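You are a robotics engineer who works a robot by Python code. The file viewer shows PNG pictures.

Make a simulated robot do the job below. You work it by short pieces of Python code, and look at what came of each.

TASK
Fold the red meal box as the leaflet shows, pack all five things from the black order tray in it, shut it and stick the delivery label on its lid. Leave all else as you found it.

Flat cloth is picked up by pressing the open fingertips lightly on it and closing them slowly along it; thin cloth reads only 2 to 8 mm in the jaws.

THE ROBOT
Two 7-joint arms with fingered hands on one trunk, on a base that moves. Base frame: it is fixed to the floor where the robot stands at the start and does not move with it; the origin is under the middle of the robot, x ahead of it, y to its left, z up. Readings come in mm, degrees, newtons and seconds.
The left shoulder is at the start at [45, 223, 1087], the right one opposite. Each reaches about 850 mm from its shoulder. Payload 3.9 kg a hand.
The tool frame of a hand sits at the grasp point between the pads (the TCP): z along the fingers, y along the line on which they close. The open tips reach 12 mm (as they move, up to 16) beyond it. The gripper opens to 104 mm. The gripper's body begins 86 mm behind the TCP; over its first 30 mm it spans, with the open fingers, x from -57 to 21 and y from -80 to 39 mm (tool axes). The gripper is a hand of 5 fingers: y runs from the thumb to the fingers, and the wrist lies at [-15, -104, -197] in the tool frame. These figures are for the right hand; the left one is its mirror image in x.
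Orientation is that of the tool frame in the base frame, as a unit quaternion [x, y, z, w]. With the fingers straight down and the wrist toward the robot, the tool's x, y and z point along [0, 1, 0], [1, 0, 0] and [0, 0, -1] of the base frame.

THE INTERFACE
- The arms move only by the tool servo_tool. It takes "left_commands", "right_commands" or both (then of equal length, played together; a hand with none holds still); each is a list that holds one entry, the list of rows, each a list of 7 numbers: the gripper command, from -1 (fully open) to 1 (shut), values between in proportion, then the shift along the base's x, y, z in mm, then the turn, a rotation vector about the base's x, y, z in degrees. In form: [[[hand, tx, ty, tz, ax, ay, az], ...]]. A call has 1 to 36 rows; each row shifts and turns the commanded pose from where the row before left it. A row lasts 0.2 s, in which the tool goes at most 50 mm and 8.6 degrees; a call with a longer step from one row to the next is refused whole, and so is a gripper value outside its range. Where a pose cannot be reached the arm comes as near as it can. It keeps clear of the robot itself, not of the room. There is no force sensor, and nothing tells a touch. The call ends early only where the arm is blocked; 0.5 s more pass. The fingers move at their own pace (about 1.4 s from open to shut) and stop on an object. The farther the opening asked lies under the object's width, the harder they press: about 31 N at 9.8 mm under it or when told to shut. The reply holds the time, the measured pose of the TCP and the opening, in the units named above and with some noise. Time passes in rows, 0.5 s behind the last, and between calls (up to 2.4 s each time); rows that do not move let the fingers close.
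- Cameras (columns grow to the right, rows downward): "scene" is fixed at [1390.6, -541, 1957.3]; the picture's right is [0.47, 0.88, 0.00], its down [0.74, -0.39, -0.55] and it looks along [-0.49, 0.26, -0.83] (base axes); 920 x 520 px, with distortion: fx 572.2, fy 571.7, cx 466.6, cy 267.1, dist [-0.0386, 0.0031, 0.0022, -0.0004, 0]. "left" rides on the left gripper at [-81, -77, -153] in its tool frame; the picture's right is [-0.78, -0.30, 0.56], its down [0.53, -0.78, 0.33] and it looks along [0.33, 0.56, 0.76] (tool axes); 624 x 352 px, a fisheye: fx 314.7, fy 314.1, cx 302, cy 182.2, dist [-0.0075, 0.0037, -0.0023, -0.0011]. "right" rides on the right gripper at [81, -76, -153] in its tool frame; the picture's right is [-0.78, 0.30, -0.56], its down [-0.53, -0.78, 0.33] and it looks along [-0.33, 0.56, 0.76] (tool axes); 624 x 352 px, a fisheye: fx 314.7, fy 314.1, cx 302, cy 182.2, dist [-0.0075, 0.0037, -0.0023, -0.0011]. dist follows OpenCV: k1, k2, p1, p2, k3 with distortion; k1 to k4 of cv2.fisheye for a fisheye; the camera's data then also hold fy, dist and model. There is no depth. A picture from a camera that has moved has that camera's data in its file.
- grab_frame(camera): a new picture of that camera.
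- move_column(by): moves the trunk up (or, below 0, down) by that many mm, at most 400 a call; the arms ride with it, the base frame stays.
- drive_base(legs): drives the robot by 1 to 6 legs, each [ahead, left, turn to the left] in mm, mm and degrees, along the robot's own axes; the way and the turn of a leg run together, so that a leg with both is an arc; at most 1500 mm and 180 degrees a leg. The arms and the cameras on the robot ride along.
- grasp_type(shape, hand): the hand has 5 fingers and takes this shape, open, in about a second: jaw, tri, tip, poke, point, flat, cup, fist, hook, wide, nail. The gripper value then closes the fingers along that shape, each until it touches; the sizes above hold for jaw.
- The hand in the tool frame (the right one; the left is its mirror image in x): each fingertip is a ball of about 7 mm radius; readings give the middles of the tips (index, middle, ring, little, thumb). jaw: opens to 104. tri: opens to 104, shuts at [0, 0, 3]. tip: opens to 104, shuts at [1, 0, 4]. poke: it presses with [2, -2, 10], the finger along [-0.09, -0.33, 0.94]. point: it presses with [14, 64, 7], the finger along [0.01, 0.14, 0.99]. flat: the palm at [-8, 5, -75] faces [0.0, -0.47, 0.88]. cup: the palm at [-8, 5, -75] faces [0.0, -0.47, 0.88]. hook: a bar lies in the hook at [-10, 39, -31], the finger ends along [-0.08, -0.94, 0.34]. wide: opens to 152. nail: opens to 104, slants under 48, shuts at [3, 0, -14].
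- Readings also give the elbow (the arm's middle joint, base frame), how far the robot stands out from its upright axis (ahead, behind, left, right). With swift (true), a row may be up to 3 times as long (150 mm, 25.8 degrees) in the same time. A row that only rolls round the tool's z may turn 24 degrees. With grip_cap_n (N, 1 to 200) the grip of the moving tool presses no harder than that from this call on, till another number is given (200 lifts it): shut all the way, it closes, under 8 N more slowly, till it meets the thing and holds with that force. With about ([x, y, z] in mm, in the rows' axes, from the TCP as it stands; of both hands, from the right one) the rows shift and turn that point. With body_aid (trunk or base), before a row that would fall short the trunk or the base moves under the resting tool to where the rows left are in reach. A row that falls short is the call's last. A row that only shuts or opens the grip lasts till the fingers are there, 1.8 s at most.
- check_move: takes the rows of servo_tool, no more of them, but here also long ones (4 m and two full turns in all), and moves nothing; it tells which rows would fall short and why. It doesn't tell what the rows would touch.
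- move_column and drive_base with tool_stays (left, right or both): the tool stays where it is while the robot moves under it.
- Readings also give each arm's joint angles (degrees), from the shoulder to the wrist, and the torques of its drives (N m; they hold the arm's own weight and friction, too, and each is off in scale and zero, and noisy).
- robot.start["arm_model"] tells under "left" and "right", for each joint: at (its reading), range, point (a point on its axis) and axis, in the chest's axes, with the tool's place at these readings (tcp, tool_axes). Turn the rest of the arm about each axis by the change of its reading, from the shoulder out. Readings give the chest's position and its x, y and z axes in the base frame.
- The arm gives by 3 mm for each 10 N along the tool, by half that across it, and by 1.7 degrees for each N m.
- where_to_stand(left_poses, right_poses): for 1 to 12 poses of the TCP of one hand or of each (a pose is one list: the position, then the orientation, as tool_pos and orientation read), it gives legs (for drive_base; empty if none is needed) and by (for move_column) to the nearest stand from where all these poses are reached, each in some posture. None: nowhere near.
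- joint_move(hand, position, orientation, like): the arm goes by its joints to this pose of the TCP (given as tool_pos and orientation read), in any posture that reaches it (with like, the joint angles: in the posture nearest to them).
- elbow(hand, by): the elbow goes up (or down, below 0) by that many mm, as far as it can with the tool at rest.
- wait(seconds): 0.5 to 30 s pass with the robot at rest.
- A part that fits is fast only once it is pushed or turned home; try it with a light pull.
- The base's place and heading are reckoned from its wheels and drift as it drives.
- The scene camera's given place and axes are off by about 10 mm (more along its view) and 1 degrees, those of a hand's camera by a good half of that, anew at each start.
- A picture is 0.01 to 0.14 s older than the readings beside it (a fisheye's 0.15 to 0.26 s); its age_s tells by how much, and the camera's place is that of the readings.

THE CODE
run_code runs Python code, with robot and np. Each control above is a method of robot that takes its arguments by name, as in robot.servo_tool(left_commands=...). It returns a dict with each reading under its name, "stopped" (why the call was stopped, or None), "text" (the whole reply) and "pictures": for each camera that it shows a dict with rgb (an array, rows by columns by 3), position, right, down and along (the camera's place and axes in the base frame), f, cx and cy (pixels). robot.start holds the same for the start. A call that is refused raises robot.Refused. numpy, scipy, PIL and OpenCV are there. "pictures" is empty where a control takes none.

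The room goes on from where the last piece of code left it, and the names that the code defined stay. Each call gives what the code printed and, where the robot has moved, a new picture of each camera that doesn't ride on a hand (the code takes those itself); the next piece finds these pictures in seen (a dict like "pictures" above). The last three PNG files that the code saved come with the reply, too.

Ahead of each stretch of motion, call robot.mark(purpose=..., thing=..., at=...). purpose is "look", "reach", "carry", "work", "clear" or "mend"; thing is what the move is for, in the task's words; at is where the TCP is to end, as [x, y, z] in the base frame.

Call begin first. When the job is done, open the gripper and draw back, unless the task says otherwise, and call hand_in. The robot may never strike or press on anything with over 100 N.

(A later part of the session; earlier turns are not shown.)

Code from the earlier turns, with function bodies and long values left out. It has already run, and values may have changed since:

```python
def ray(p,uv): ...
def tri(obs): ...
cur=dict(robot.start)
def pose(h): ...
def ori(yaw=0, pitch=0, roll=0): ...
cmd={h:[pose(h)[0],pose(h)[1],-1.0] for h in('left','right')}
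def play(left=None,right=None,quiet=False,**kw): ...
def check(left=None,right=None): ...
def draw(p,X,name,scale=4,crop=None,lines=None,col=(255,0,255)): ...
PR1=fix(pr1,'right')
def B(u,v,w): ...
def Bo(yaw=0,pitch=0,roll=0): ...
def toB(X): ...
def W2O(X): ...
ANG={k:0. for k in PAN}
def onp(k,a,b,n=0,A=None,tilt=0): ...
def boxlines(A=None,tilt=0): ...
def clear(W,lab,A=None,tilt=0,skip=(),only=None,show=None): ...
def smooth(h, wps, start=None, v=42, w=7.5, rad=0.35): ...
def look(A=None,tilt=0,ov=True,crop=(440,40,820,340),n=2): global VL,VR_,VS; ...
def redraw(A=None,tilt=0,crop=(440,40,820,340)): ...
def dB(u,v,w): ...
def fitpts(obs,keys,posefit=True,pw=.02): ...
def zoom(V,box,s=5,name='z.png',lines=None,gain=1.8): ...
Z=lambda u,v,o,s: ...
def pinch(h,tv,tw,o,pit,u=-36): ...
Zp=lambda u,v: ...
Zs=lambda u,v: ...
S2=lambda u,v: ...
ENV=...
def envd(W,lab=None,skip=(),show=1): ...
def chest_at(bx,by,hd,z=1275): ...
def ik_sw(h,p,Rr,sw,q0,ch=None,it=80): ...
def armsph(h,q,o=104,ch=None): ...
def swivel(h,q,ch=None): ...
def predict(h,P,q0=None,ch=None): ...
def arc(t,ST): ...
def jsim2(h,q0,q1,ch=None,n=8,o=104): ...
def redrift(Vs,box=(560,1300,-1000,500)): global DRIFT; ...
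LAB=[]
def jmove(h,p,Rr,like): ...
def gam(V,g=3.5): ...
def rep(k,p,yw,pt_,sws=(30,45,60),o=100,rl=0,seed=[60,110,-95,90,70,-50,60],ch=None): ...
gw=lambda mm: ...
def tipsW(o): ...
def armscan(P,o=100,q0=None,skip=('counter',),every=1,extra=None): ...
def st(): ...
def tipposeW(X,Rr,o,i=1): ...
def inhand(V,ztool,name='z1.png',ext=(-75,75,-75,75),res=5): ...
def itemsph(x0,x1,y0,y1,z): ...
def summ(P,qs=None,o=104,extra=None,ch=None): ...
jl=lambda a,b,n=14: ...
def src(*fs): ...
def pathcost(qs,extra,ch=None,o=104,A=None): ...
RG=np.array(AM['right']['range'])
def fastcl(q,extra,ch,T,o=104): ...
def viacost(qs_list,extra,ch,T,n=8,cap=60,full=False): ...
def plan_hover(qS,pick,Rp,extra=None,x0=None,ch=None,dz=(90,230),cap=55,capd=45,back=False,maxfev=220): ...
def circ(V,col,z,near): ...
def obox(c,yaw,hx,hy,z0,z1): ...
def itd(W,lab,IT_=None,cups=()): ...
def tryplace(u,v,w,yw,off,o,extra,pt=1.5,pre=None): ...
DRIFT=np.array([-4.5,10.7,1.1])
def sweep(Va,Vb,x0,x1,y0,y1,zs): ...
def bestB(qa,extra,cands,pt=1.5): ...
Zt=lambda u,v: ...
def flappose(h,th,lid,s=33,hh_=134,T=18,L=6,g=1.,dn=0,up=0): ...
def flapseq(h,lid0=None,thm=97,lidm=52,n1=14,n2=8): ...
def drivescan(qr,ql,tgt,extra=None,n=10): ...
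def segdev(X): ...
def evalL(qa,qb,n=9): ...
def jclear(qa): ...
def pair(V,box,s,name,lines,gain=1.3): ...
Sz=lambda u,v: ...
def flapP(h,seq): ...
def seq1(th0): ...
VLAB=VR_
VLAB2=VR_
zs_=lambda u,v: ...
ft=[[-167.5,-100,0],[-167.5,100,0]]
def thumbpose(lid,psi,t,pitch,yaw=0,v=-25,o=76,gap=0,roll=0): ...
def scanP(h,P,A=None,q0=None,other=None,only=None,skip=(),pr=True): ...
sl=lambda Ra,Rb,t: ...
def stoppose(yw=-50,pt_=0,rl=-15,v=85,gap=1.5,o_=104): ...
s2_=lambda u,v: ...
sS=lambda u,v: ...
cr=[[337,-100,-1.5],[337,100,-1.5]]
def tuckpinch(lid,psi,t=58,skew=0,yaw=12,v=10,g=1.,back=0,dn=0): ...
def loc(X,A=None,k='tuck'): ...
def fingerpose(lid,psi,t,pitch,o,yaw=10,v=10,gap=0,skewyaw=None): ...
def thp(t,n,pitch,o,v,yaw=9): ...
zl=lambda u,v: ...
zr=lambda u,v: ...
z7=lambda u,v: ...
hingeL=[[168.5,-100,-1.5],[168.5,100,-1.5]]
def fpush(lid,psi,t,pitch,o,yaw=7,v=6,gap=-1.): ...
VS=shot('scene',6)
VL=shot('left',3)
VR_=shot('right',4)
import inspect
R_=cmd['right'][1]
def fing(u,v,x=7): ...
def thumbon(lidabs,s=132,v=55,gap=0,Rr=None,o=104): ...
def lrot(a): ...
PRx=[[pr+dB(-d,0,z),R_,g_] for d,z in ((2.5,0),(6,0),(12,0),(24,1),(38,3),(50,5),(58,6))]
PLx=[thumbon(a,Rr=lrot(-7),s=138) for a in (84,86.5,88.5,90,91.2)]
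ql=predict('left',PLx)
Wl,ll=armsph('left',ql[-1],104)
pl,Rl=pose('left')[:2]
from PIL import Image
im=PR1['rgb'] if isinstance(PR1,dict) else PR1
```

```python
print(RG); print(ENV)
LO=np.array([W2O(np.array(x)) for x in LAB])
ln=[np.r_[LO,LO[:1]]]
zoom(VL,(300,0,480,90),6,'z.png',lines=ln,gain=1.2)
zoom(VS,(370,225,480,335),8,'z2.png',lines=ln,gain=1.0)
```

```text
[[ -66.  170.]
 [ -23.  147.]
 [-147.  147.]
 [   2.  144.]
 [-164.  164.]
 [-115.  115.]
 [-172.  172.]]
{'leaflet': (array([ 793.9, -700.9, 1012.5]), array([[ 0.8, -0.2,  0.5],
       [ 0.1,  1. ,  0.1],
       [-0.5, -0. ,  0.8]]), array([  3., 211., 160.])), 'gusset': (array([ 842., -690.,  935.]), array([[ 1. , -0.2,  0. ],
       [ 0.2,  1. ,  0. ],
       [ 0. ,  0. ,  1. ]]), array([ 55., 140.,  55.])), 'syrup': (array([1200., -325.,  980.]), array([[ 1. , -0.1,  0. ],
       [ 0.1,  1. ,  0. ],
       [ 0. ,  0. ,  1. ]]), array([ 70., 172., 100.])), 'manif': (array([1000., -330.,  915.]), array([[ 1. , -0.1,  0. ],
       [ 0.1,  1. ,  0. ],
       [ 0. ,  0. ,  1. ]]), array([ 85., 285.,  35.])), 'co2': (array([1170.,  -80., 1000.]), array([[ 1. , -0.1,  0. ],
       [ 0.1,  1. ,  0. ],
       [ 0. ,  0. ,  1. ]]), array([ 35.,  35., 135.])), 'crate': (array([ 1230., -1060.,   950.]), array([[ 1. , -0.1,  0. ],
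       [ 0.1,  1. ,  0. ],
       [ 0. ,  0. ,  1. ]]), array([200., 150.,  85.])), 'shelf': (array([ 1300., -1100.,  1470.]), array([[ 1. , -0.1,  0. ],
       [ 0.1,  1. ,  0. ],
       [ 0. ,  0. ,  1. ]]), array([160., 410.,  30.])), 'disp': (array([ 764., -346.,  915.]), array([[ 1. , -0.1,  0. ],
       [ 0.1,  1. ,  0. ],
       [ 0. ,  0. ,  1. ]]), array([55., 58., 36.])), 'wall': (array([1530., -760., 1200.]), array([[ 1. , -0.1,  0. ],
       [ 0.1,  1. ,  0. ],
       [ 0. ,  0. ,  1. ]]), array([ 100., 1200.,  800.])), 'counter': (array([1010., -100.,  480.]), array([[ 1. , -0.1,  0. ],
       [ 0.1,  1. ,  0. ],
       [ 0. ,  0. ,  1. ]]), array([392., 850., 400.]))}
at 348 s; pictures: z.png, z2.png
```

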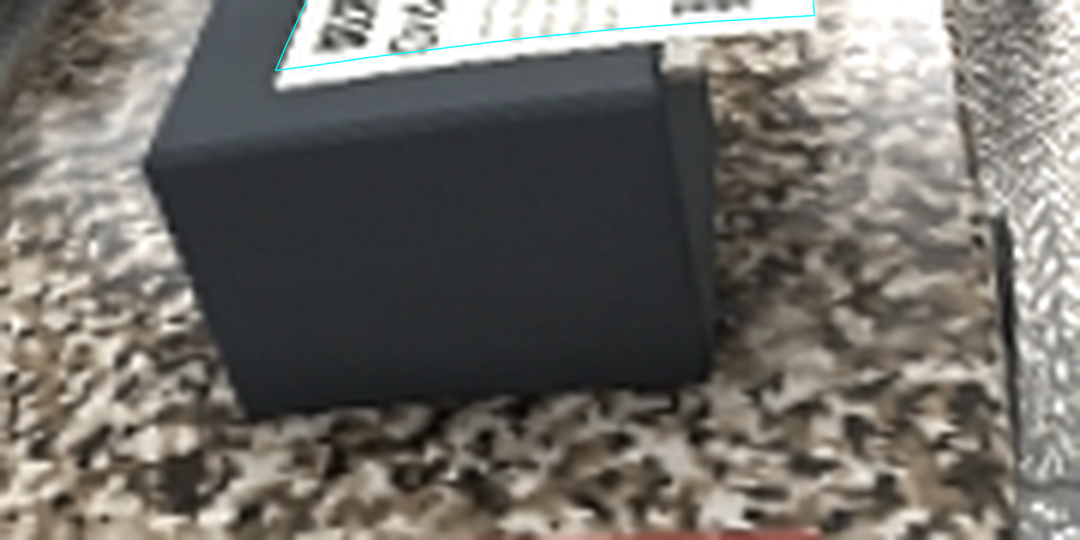

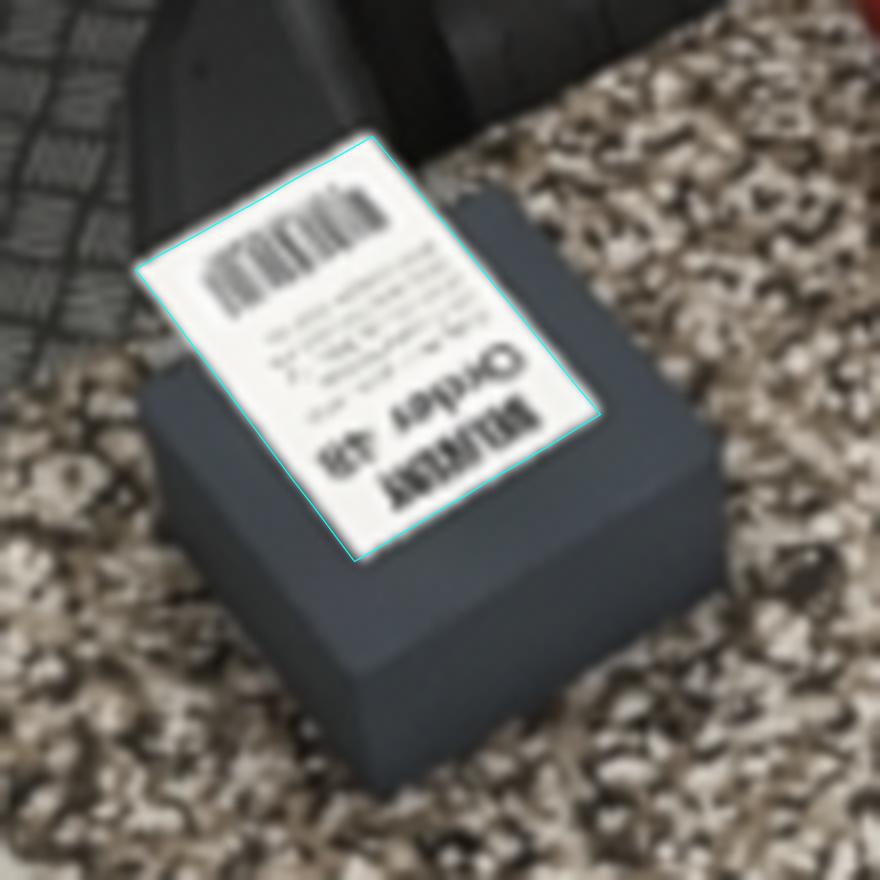

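```python
LO[:,2]=953
def labframe():
    n=(LO[0]+LO[1])/2; f=(LO[2]+LO[3])/2; d=(f-n); d[2]=0; d/=np.linalg.norm(d); return n,d,np.degrees(np.arctan2(d[1],d[0]))
n_,d_,yl=labframe(); print(n_,d_,yl)
def labpose(s,pitch=88,o=40,dz=0):
    n,d,y=labframe(); Rr=ori(y,pitch); return [n+d*s+[0,0,dz]-Rr.apply([-2,0,3.5]),Rr,gw(o)]
PRE=labpose(-35,o=40); GR=labpose(13,o=40)
pr=cmd['right'][0]
PRx=smooth('right',[{'p':np.array([585,-250,965.]),'R':sl(R_,PRE[1],.7),'g':gw(44),'r':70},{'p':PRE[0],'R':PRE[1],'g':PRE[2]}],v=42)
qs=scanP('right',PRx+[GR])
print(check('right',PRx+[GR]) if 0 else '')
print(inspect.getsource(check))
print(check('right',PRx+[labpose(-10),GR]))
```

```text
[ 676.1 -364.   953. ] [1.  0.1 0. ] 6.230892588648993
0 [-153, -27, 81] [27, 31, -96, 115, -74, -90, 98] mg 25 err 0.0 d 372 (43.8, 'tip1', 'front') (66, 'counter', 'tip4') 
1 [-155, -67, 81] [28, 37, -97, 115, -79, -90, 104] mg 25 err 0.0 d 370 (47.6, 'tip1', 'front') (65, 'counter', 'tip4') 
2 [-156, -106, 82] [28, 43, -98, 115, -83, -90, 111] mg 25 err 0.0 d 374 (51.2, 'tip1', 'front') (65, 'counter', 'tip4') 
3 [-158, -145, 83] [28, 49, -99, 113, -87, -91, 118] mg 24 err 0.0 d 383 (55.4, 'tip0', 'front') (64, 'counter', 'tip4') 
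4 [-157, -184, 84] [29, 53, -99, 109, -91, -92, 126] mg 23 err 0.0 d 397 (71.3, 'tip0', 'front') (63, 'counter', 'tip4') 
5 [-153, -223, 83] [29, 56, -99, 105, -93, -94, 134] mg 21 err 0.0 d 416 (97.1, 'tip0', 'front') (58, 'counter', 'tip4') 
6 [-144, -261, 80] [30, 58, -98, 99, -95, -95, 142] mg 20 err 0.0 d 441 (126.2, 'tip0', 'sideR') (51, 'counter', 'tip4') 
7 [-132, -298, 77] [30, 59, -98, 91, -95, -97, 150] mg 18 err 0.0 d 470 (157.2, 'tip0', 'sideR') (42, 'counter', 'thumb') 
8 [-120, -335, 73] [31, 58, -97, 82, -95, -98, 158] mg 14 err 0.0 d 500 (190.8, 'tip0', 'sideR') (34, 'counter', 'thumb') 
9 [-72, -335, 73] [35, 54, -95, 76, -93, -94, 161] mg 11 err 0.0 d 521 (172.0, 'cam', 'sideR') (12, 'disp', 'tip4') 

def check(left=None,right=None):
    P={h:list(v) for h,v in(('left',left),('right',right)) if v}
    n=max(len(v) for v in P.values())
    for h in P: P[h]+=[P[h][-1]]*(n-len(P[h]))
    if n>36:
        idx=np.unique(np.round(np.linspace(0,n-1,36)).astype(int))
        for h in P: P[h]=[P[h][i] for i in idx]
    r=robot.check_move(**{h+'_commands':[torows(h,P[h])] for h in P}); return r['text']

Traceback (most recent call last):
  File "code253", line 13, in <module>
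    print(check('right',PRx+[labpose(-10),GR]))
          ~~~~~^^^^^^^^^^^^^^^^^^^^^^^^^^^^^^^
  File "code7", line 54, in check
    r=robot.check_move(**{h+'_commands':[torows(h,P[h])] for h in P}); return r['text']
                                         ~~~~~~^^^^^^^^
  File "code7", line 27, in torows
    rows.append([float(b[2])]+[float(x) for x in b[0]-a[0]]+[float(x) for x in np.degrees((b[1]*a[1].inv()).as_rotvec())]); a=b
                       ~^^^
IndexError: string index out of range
at 348 s; pictures: none, as the robot has not moved
```

```python
print(check(right=PRx+[labpose(-10),GR]))
pl=cmd['left'][0]; RL=cmd['left'][1]
PLd=[[pl+dB(0,0,-3.5),RL,-1.]]*2
RW=Bo(-52,0,-8)
WAIT=[B(40,15,175),RW,1.]
PLu=smooth('left',[{'p':pl+dB(0,0,45),'r':20,'g':-.9},{'p':WAIT[0],'R':RW,'g':1.}],start=PLd[-1],v=25)
scanP('left',PLu+[[B(50,-18,100),RW,1.]],A={'lid':93,'tuck':86});
print(check(left=PLd+PLu))
```

```text
every row is in reach
right fingertips at the last pose, as now bent (base frame): [[690.0, -353.0, 991.0], [692.0, -371.0, 990.0], [690.0, -388.0, 990.0], [679.0, -405.0, 993.0], [687.0, -361.0, 919.0]]
0 [-13, 7, 119] [75, 32, -88, 90, 88, -39, 6] mg 54 err 0.0 d 476 (18.8, 'tip4', 'lid') (103, 'counter', 'tip4') 
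1 [-9, 8, 141] [78, 32, -87, 90, 89, -42, 8] mg 54 err 0.0 d 474 (41.6, 'tip4', 'lid') (126, 'counter', 'tip4') 
2 [-1, 9, 150] [79, 31, -87, 89, 89, -44, 8] mg 54 err 0.0 d 479 (52.3, 'tip4', 'lid') (136, 'manif', 'tip2') 
3 [7, 10, 155] [81, 30, -87, 87, 89, -45, 9] mg 53 err 0.0 d 485 (58.9, 'tip4', 'lid') (139, 'manif', 'tip2') 
4 [15, 12, 160] [82, 29, -88, 85, 89, -47, 9] mg 52 err 0.0 d 491 (64.4, 'tip1', 'lid') (142, 'manif', 'tip2') 
5 [24, 13, 165] [83, 28, -88, 83, 89, -48, 9] mg 51 err 0.0 d 497 (68.7, 'tip1', 'lid') (145, 'manif', 'tip2') 
6 [32, 14, 170] [84, 27, -88, 82, 89, -50, 8] mg 50 err 0.0 d 503 (73.3, 'tip1', 'lid') (150, 'manif', 'f2') 
7 [40, 15, 175] [85, 26, -88, 79, 89, -51, 8] mg 49 err 0.0 d 510 (78.1, 'tip1', 'lid') (154, 'manif', 'f2') 
8 [50, -18, 100] [79, 19, -91, 70, 86, -45, 5] mg 42 err 0.0 d 540 (3.1, 'tip1', 'lid') (84, 'manif', 'f2') 
every row is in reach
left fingertips at the last pose, as now bent (base frame): [[797.0, -48.0, 1053.0], [810.0, -37.0, 1049.0], [823.0, -25.0, 1051.0], [834.0, -11.0, 1067.0], [723.0, 38.0, 1053.0]]
at 350 s; pictures: scene
```

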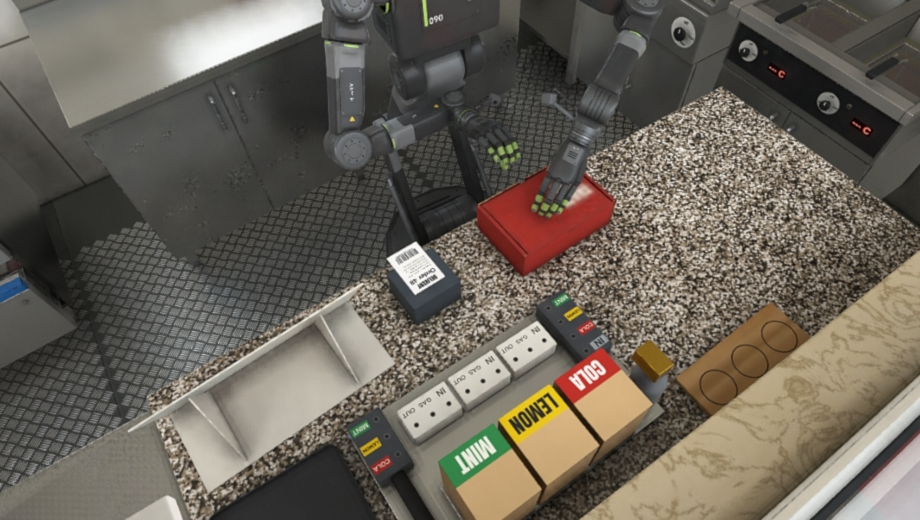

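```python
PLd=[[pl+dB(0,0,-4.5),RL,-1.]]
robot.mark(purpose='work',thing='lid of the red meal box',at=[float(x) for x in PLd[-1][0]])
print(cur['left_joint torques'] if 'left_joint torques' in cur else [k for k in cur if k.startswith('left')])
play(left=PLd)
print(cur.get('left_joint torques'))
look(crop=(440,70,720,300),ov=False); print(cur['left_fingertips'])
p_,R__=pose('left')[:2]; print(np.array([toB(p_+R__.apply(t)) for t in cur['left_fingertips']]).round(1))
```

```text
[10.6, -1.42, 9.24, 2.0, 0.19, 0.74, -0.08]
left [708.7 -14.6 976.8] err [-0.5 -0.1  2.9] ang [ 0.1  0.1 -0.1] open 95.1 jaw q [73.1, 32.2, -88.6, 88.9, 86.9, -37.4, 5.7]
right [571.1 -22.7 961.4] err [0.2 1.2 1.5] ang [0.  0.1 0.1] open 56.5 wide q [26.8, 23.7, -94.9, 114.1, -70.2, -90.9, 91.4]
t 350.9 base [216.5, -26.2, 0.3] trunk [-394.0, -3.0] chest [185.2, -20.6, 1279.0]
[10.81, -0.66, 7.58, 1.23, 0.09, 0.39, -0.1]
[[-6.1, 57.9, 2.4], [11.3, 59.1, 4.7], [28.5, 59.7, 0.3], [43.4, 56.7, -19.1], [-1.5, -54.9, 2.2]]
[[ 13.6 -43.5 102.5]
 [ 28.1 -35.9  96. ]
 [ 43.  -26.2  95.8]
 [ 56.2 -11.3 110.2]
 [-46.7  50.9  88.6]]
at 351 s; pictures: scene, l.png, r.png, s.png
```

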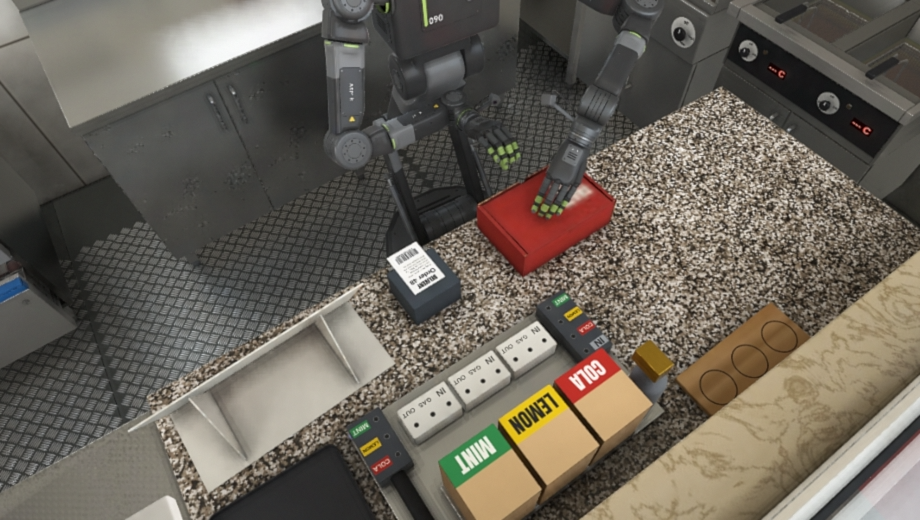

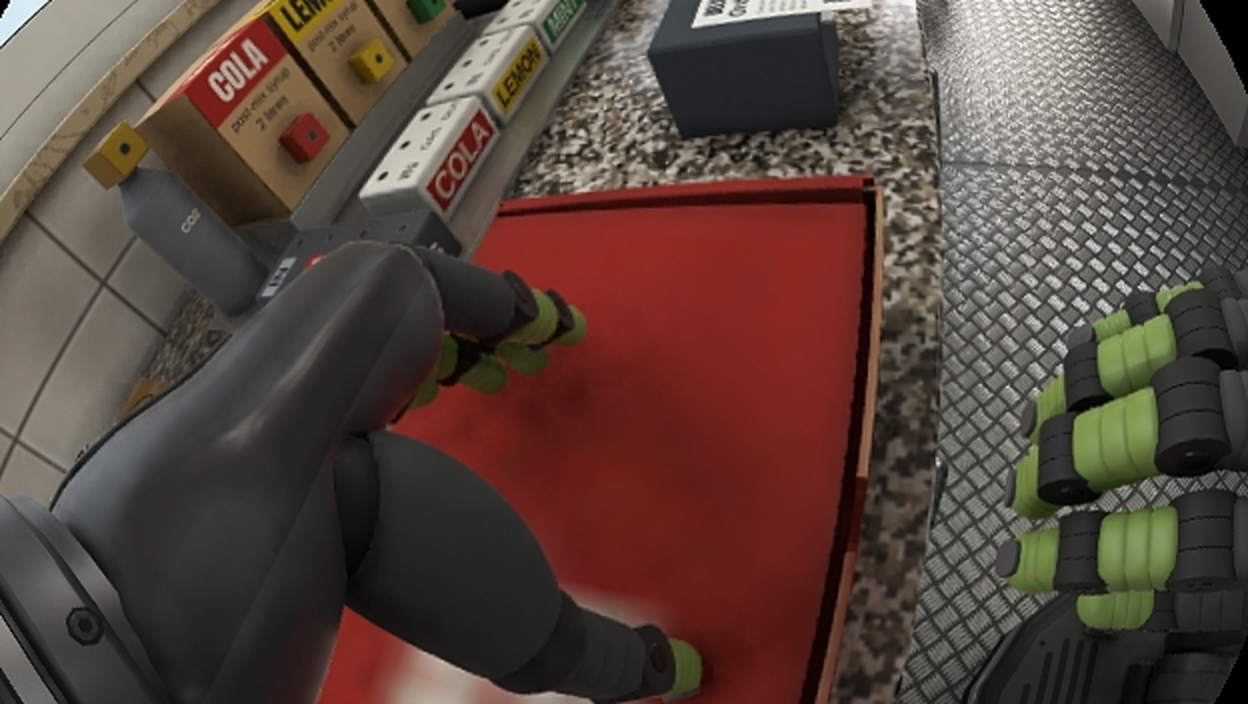

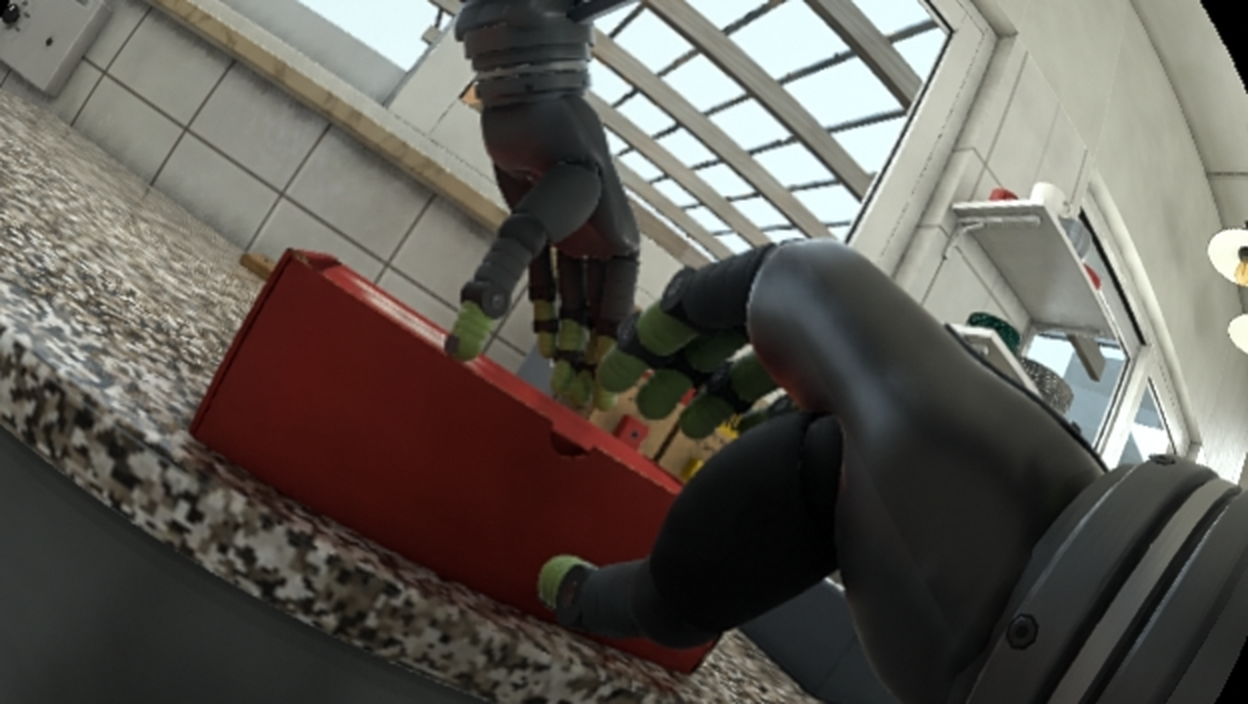

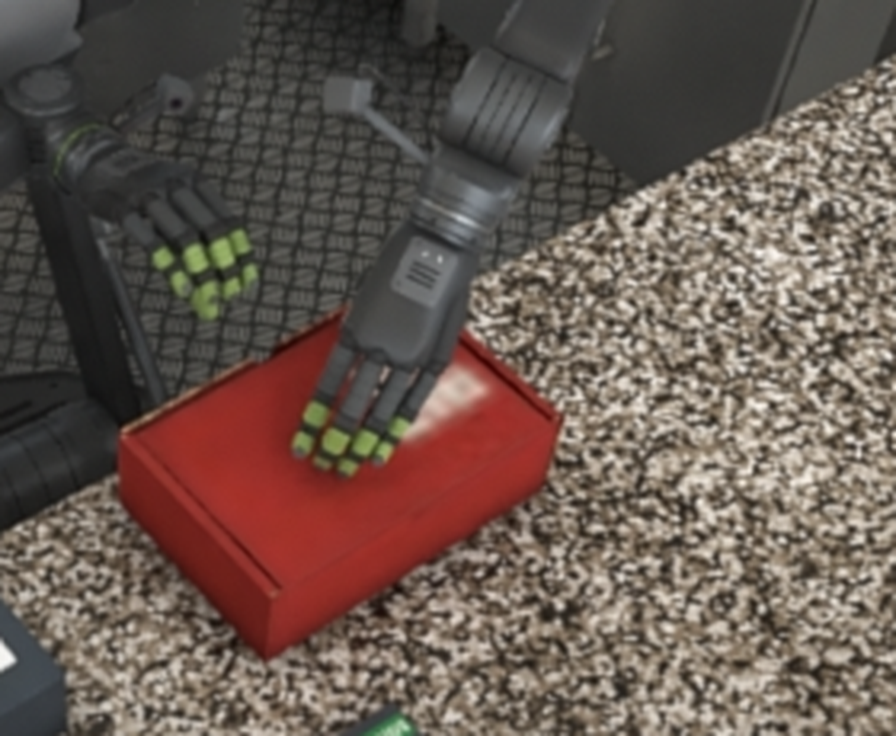

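```python
PLu=smooth('left',[{'p':pl+dB(0,0,45),'r':20,'g':-.9},{'p':WAIT[0],'R':RW,'g':1.}],v=25)
robot.mark(purpose='reach',thing='delivery label',at=[float(x) for x in GR[0]])
play(left=PLu,right=PRx)
look(crop=(360,100,640,330),ov=False)
```

```text
left [ 761.1   -1.9 1054.4] err [-0.5 -0.1 -0.8] ang [ 0.  -0.1 -0. ] open 0.0 jaw q [85.3, 26.8, -88.2, 80.8, 88.4, -51.3, 8.8]
right [ 637.1 -364.2  954.3] err [-0.5  2.   1.2] ang [ 0.   0.4 -0.2] open 40.6 wide q [30.7, 58.5, -96.5, 83.9, -95.3, -98.4, 156.8]
t 354.6 base [216.5, -26.2, 0.3] trunk [-394.0, -3.0] chest [186.4, -22.6, 1279.3]
at 355 s; pictures: scene, l.png, r.png, s.png
```

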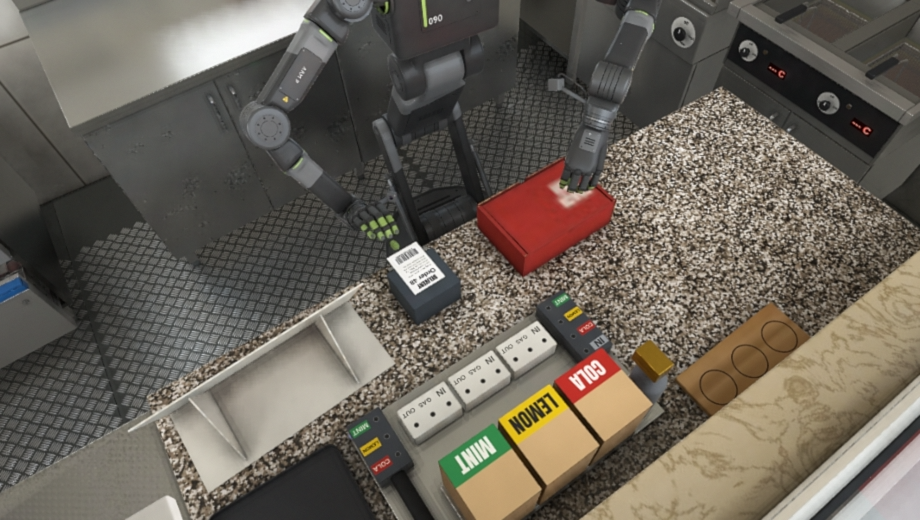

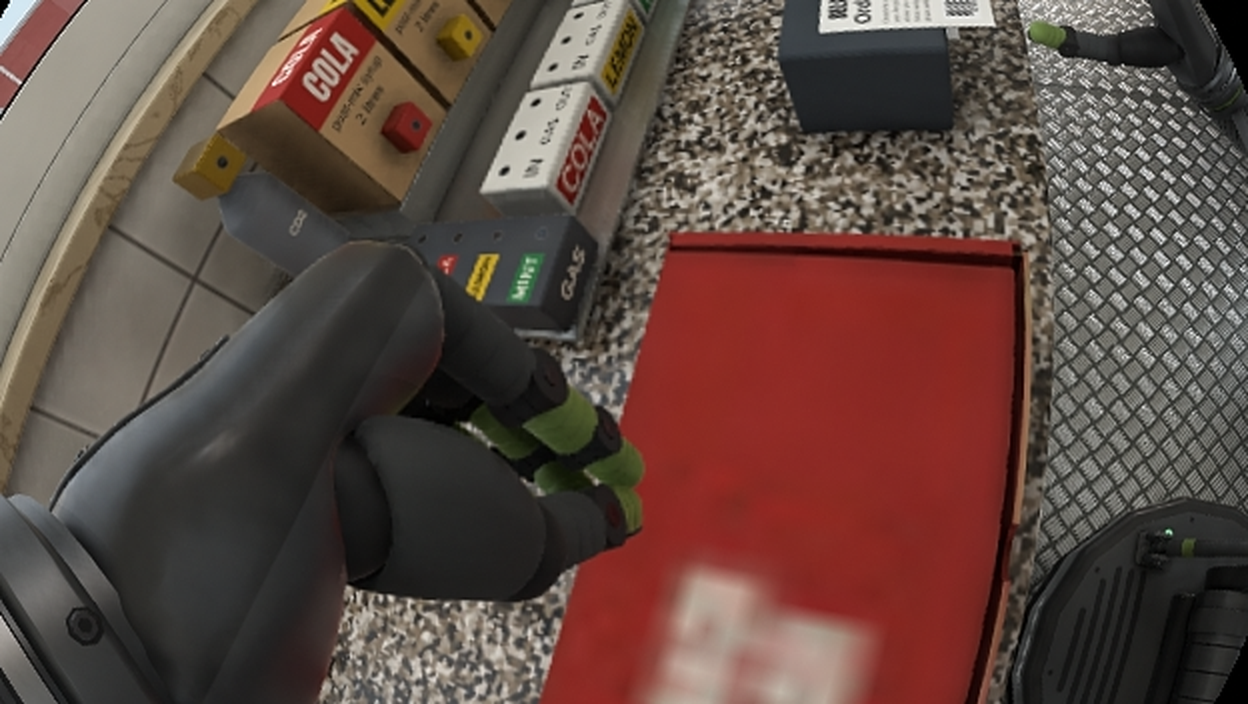

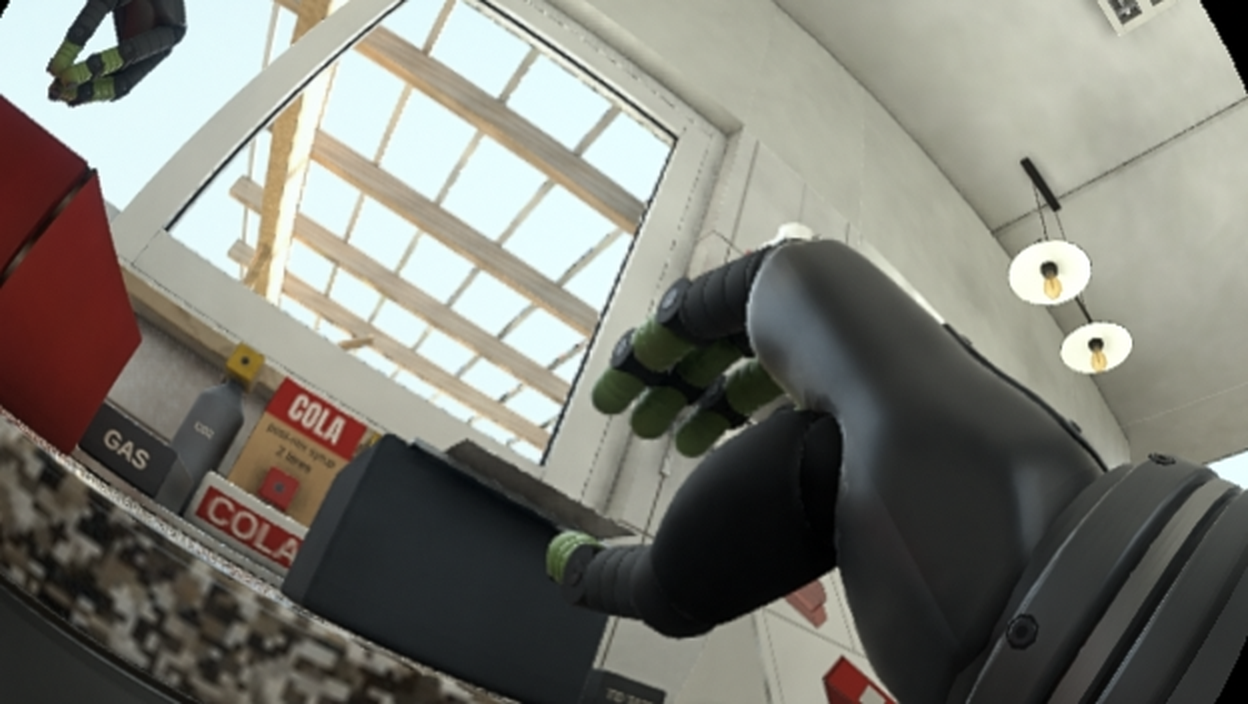

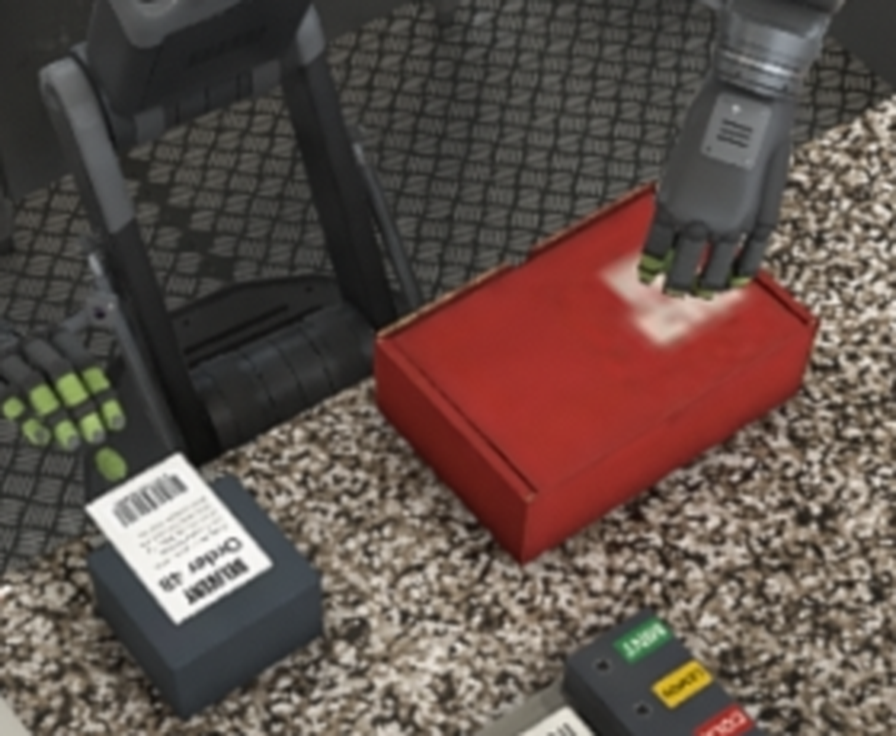

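```python
VLp,VRp,VSp=VL,VR_,VS
ln=[np.r_[LO,LO[:1]]]
zoom(VR_,(170,190,350,300),7,'z.png',lines=ln,gain=1.6)
zoom(VL,(370,0,600,80),5,'z2.png',lines=ln,gain=1.2)
ANG['lid']=93.5;ANG['tuck']=86
draw(VL,None,'l.png',2,lines=boxlines())
```

```text
at 355 s; pictures: z.png, z2.png, l.png
```

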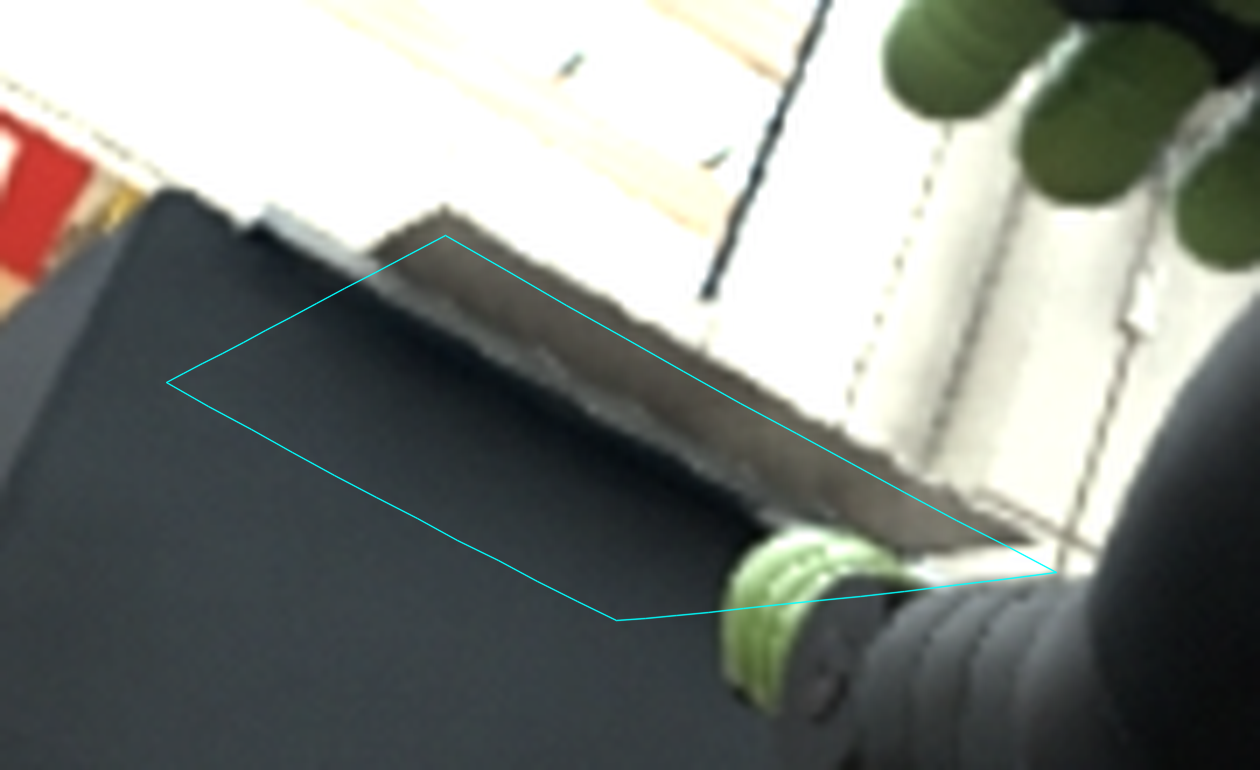

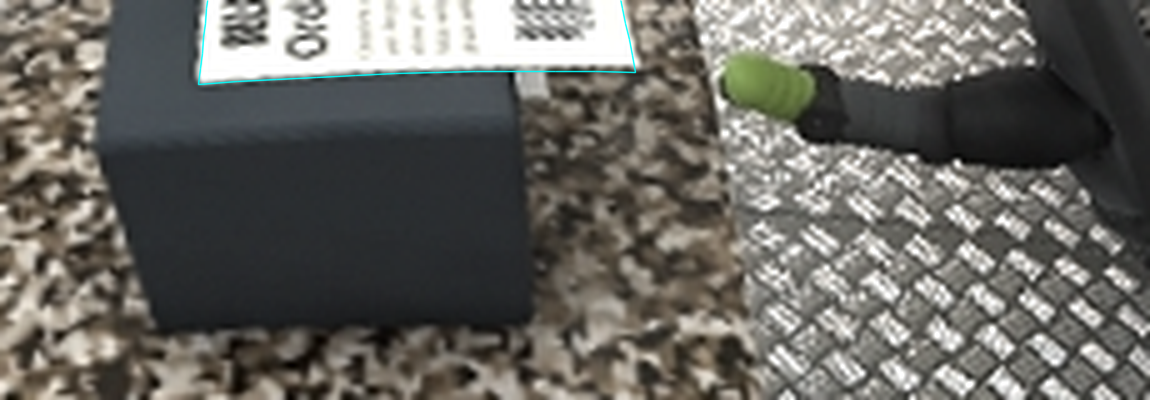

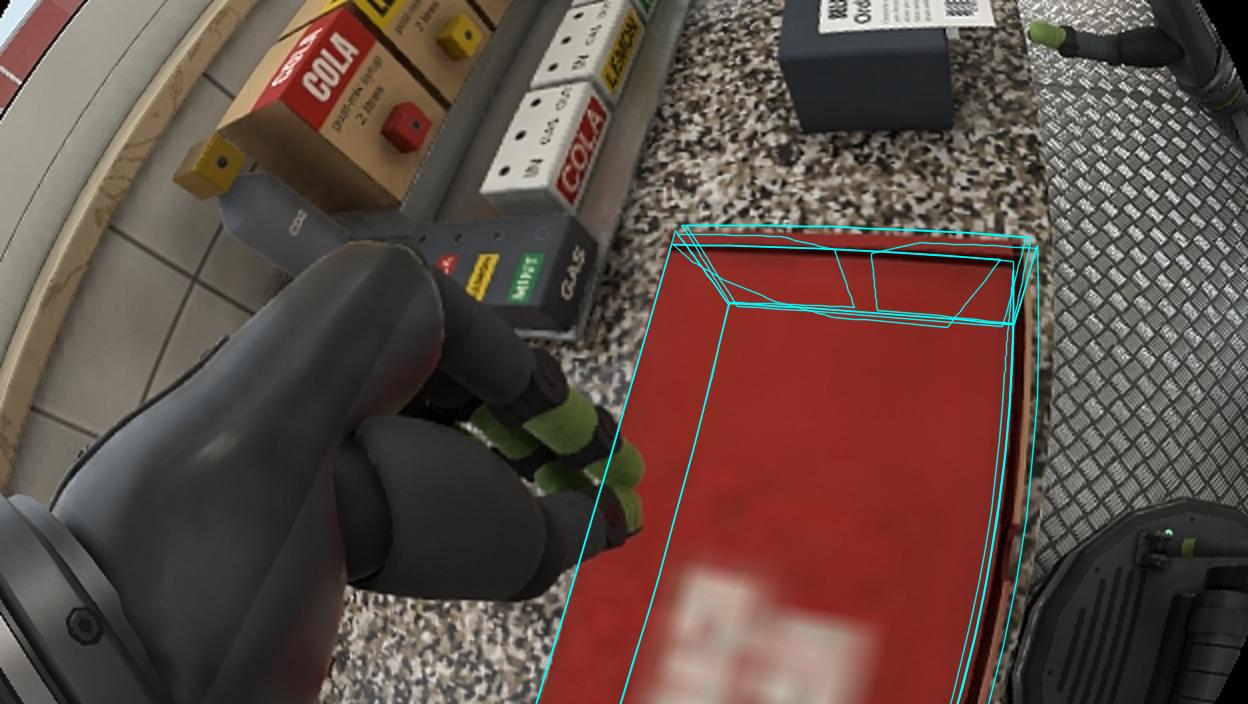

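```python
zr=lambda u,v: Z(u,v,(170,190),7); zl=lambda u,v: Z(u,v,(370,0),5)
c1,e=tri([(VR_,zr(446,204)),(VL,zl(635,70))]); print('near-left',c1,e)
lip,e=tri([(VR_,zr(266,208)),(VL,zl(548,98))]); print('lip',lip,e)
r0=ray(VR_,zr(1037,541))[0]; t=(c1[2]-VR_['position'][2])/r0[2]; c0=VR_['position']+t*r0; print('near-right',c0,np.linalg.norm(c0-c1))
n,d,y=labframe(); print('lip s',(lip-n)@d,'c1 s',(c1-n)@d,'c0 s',(c0-n)@d)
X,e=tri([(VL,s2_(1046,35)),(VR_,s2_(572,555))]); p,Rr=pose('right')[:2]; print('thumb seen',X,e,'read',p+Rr.apply(cur['right_fingertips'][4]))
obs=[(VL,'back',hingeL,s2_(655,290)),(VL,'back',hingeL,s2_(562,620)),(VL,'back',hingeL,s2_(545,690)),
(VL,'lid',cr,s2_(1014,300)),(VL,'lid',cr,s2_(1005,480)),(VL,'lid',cr,s2_(975,660)),
(VL,'lid',[[170,-123,-1.5],[337,-123,-1.5]],s2_(700,252)),(VL,'lid',[[170,-123,-1.5],[337,-123,-1.5]],s2_(990,265)),
(VL,'front',ft,s2_(1027,330)),(VL,'front',ft,s2_(1019,480)),(VL,'front',ft,s2_(990,660)),
(VS,'base',[87.5,-134,-1.5],Z(525,561,(360,100),3.2)),(VS,'sideR',[86,-218,-1.5],Z(526,500,(360,100),3.2)),(VS,'sideL',[86,218,-1.5],Z(820,320,(360,100),3.2)),(VS,'sideR',[-86,-218,-1.5],Z(376,339,(360,100),3.2))]
fitpts(obs,['lid','back','front'])
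redraw(crop=(360,100,640,330))
print('hinge',toB(onp('lid',168.5,0,-1.5)),'crease',toB(onp('lid',337,0,-1.5)))
```

```text
near-left [ 671.9 -324.4  955.3] [0.5 0.5]
lip [ 694.1 -310.7  954.1] [0.1 0.1]
near-right [ 680.3 -398.7  955.3] 74.71610956783393
lip s 23.668621445505664 c1 s 0.084291209279309 c0 s 0.3446551628661486
thumb seen [ 635.2 -360.5  925.5] [0.1 0.1] read [ 638.7 -364.   925.7]
rms 0.52 c [727.2 -16.7 880.2] yaw 6.5 {'lid': 90.2, 'back': 91.3, 'front': 87.9}
hinge [84.6  0.  85. ] crease [-83.8   0.   80.6]
at 355 s; pictures: l.png, r.png, s.png
```

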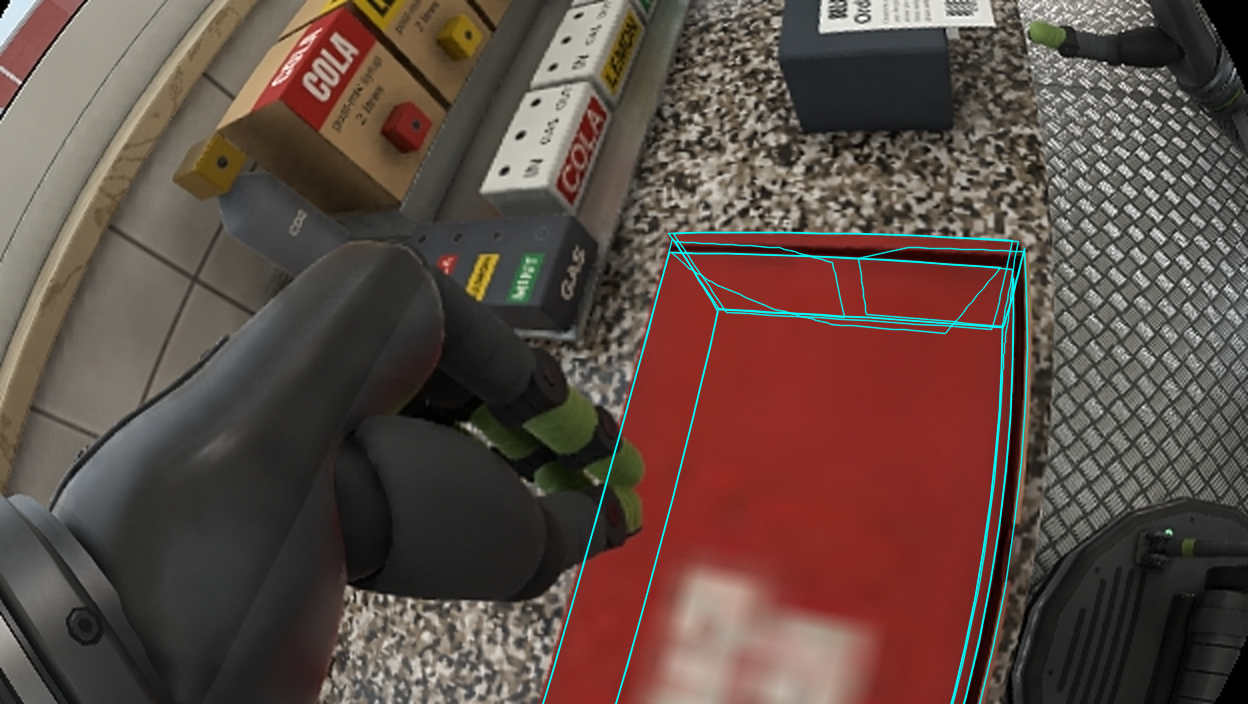

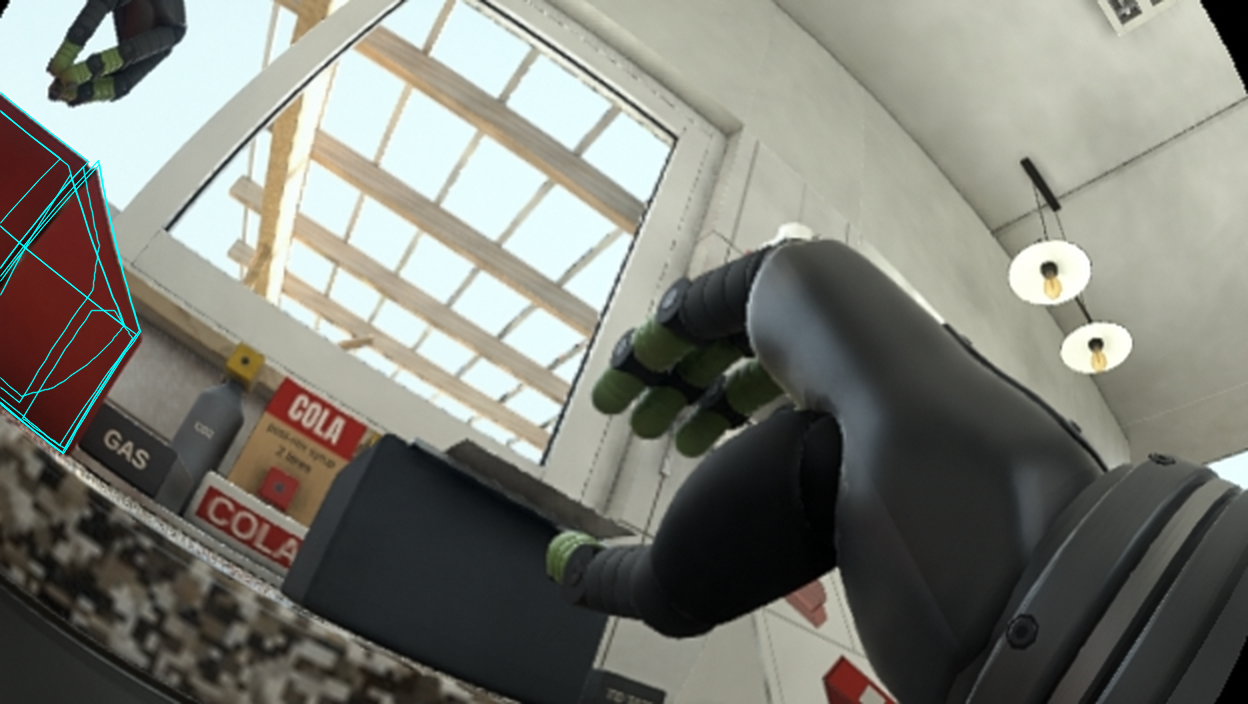

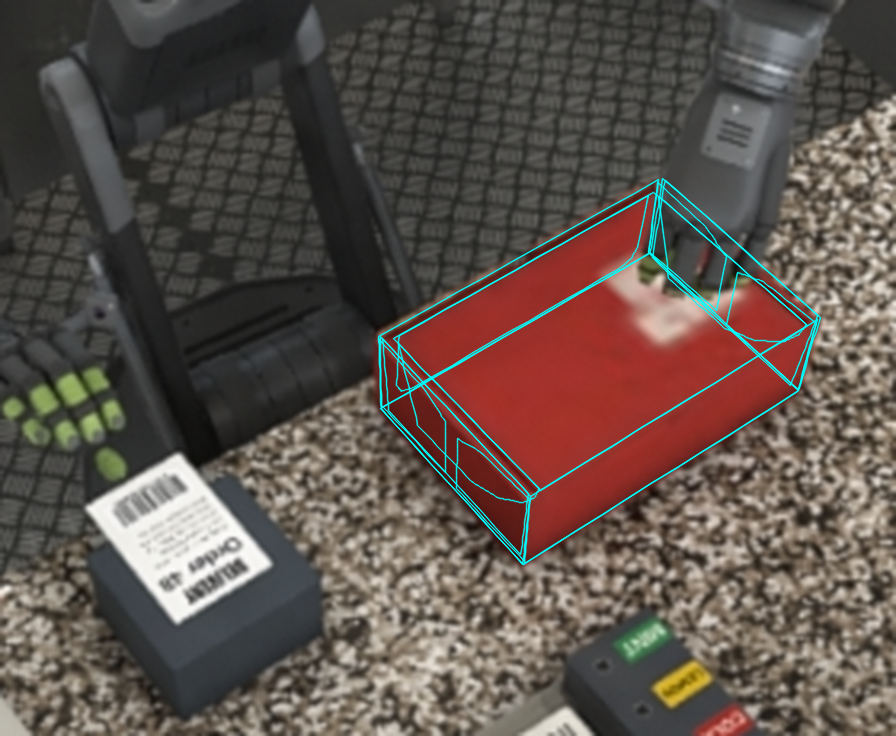

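```python
LO[:,2]=955.3; LO[:,1]+=2.0
G0=labpose(11,pitch=90,o=22,dz=-.3); G0[0]=G0[0]+[.4,-1.5,0]
PRx=[[cmd['right'][0]*(1-t)+G0[0]*t,sl(cmd['right'][1],G0[1],t),gw(o)] for t,o in ((.35,34),(.7,27),(.92,22),(1,20))]
robot.mark(purpose='reach',thing='delivery label',at=[float(x) for x in G0[0]])
play(right=PRx)
look(crop=(360,190,480,330),ov=False)
p,Rr=pose('right')[:2]; n,d,y=labframe(); X=np.array([p+Rr.apply(t) for t in cur['right_fingertips']]); print(np.c_[(X-n)@d,(X-n)@np.array([-d[1],d[0],0]),X[:,2]-n[2]].round(1))
zoom(VR_,(170,150,400,310),5.4,'r.png',lines=[np.r_[LO,LO[:1]]],gain=1.6)
zoom(VL,(370,0,600,80),5,'l.png',gain=1.2)
```

```text
left [ 761.2   -1.8 1054.4] err [-0.4 -0.  -0.8] ang [ 0.  -0.1 -0. ] open 0.0 jaw q [85.3, 26.8, -88.2, 80.9, 88.4, -51.3, 8.9]
right [ 683.5 -361.   956.9] err [-0.3 -0.3  1.9] ang [ 0.   0.2 -0.2] open 22.1 wide q [35.2, 53.5, -96.2, 76.1, -93.3, -96.0, 160.2]
t 356.0 base [216.5, -26.2, 0.3] trunk [-394.0, -3.0] chest [186.7, -22.6, 1279.1]
[[ 11.6   5.8  17.8]
 [ 11.  -10.3  18.8]
 [  7.1 -27.2  20.2]
 [ -4.9 -42.1  20.6]
 [  9.5   0.2 -15.2]]
at 356 s; pictures: scene, s.png, r.png, l.png
```

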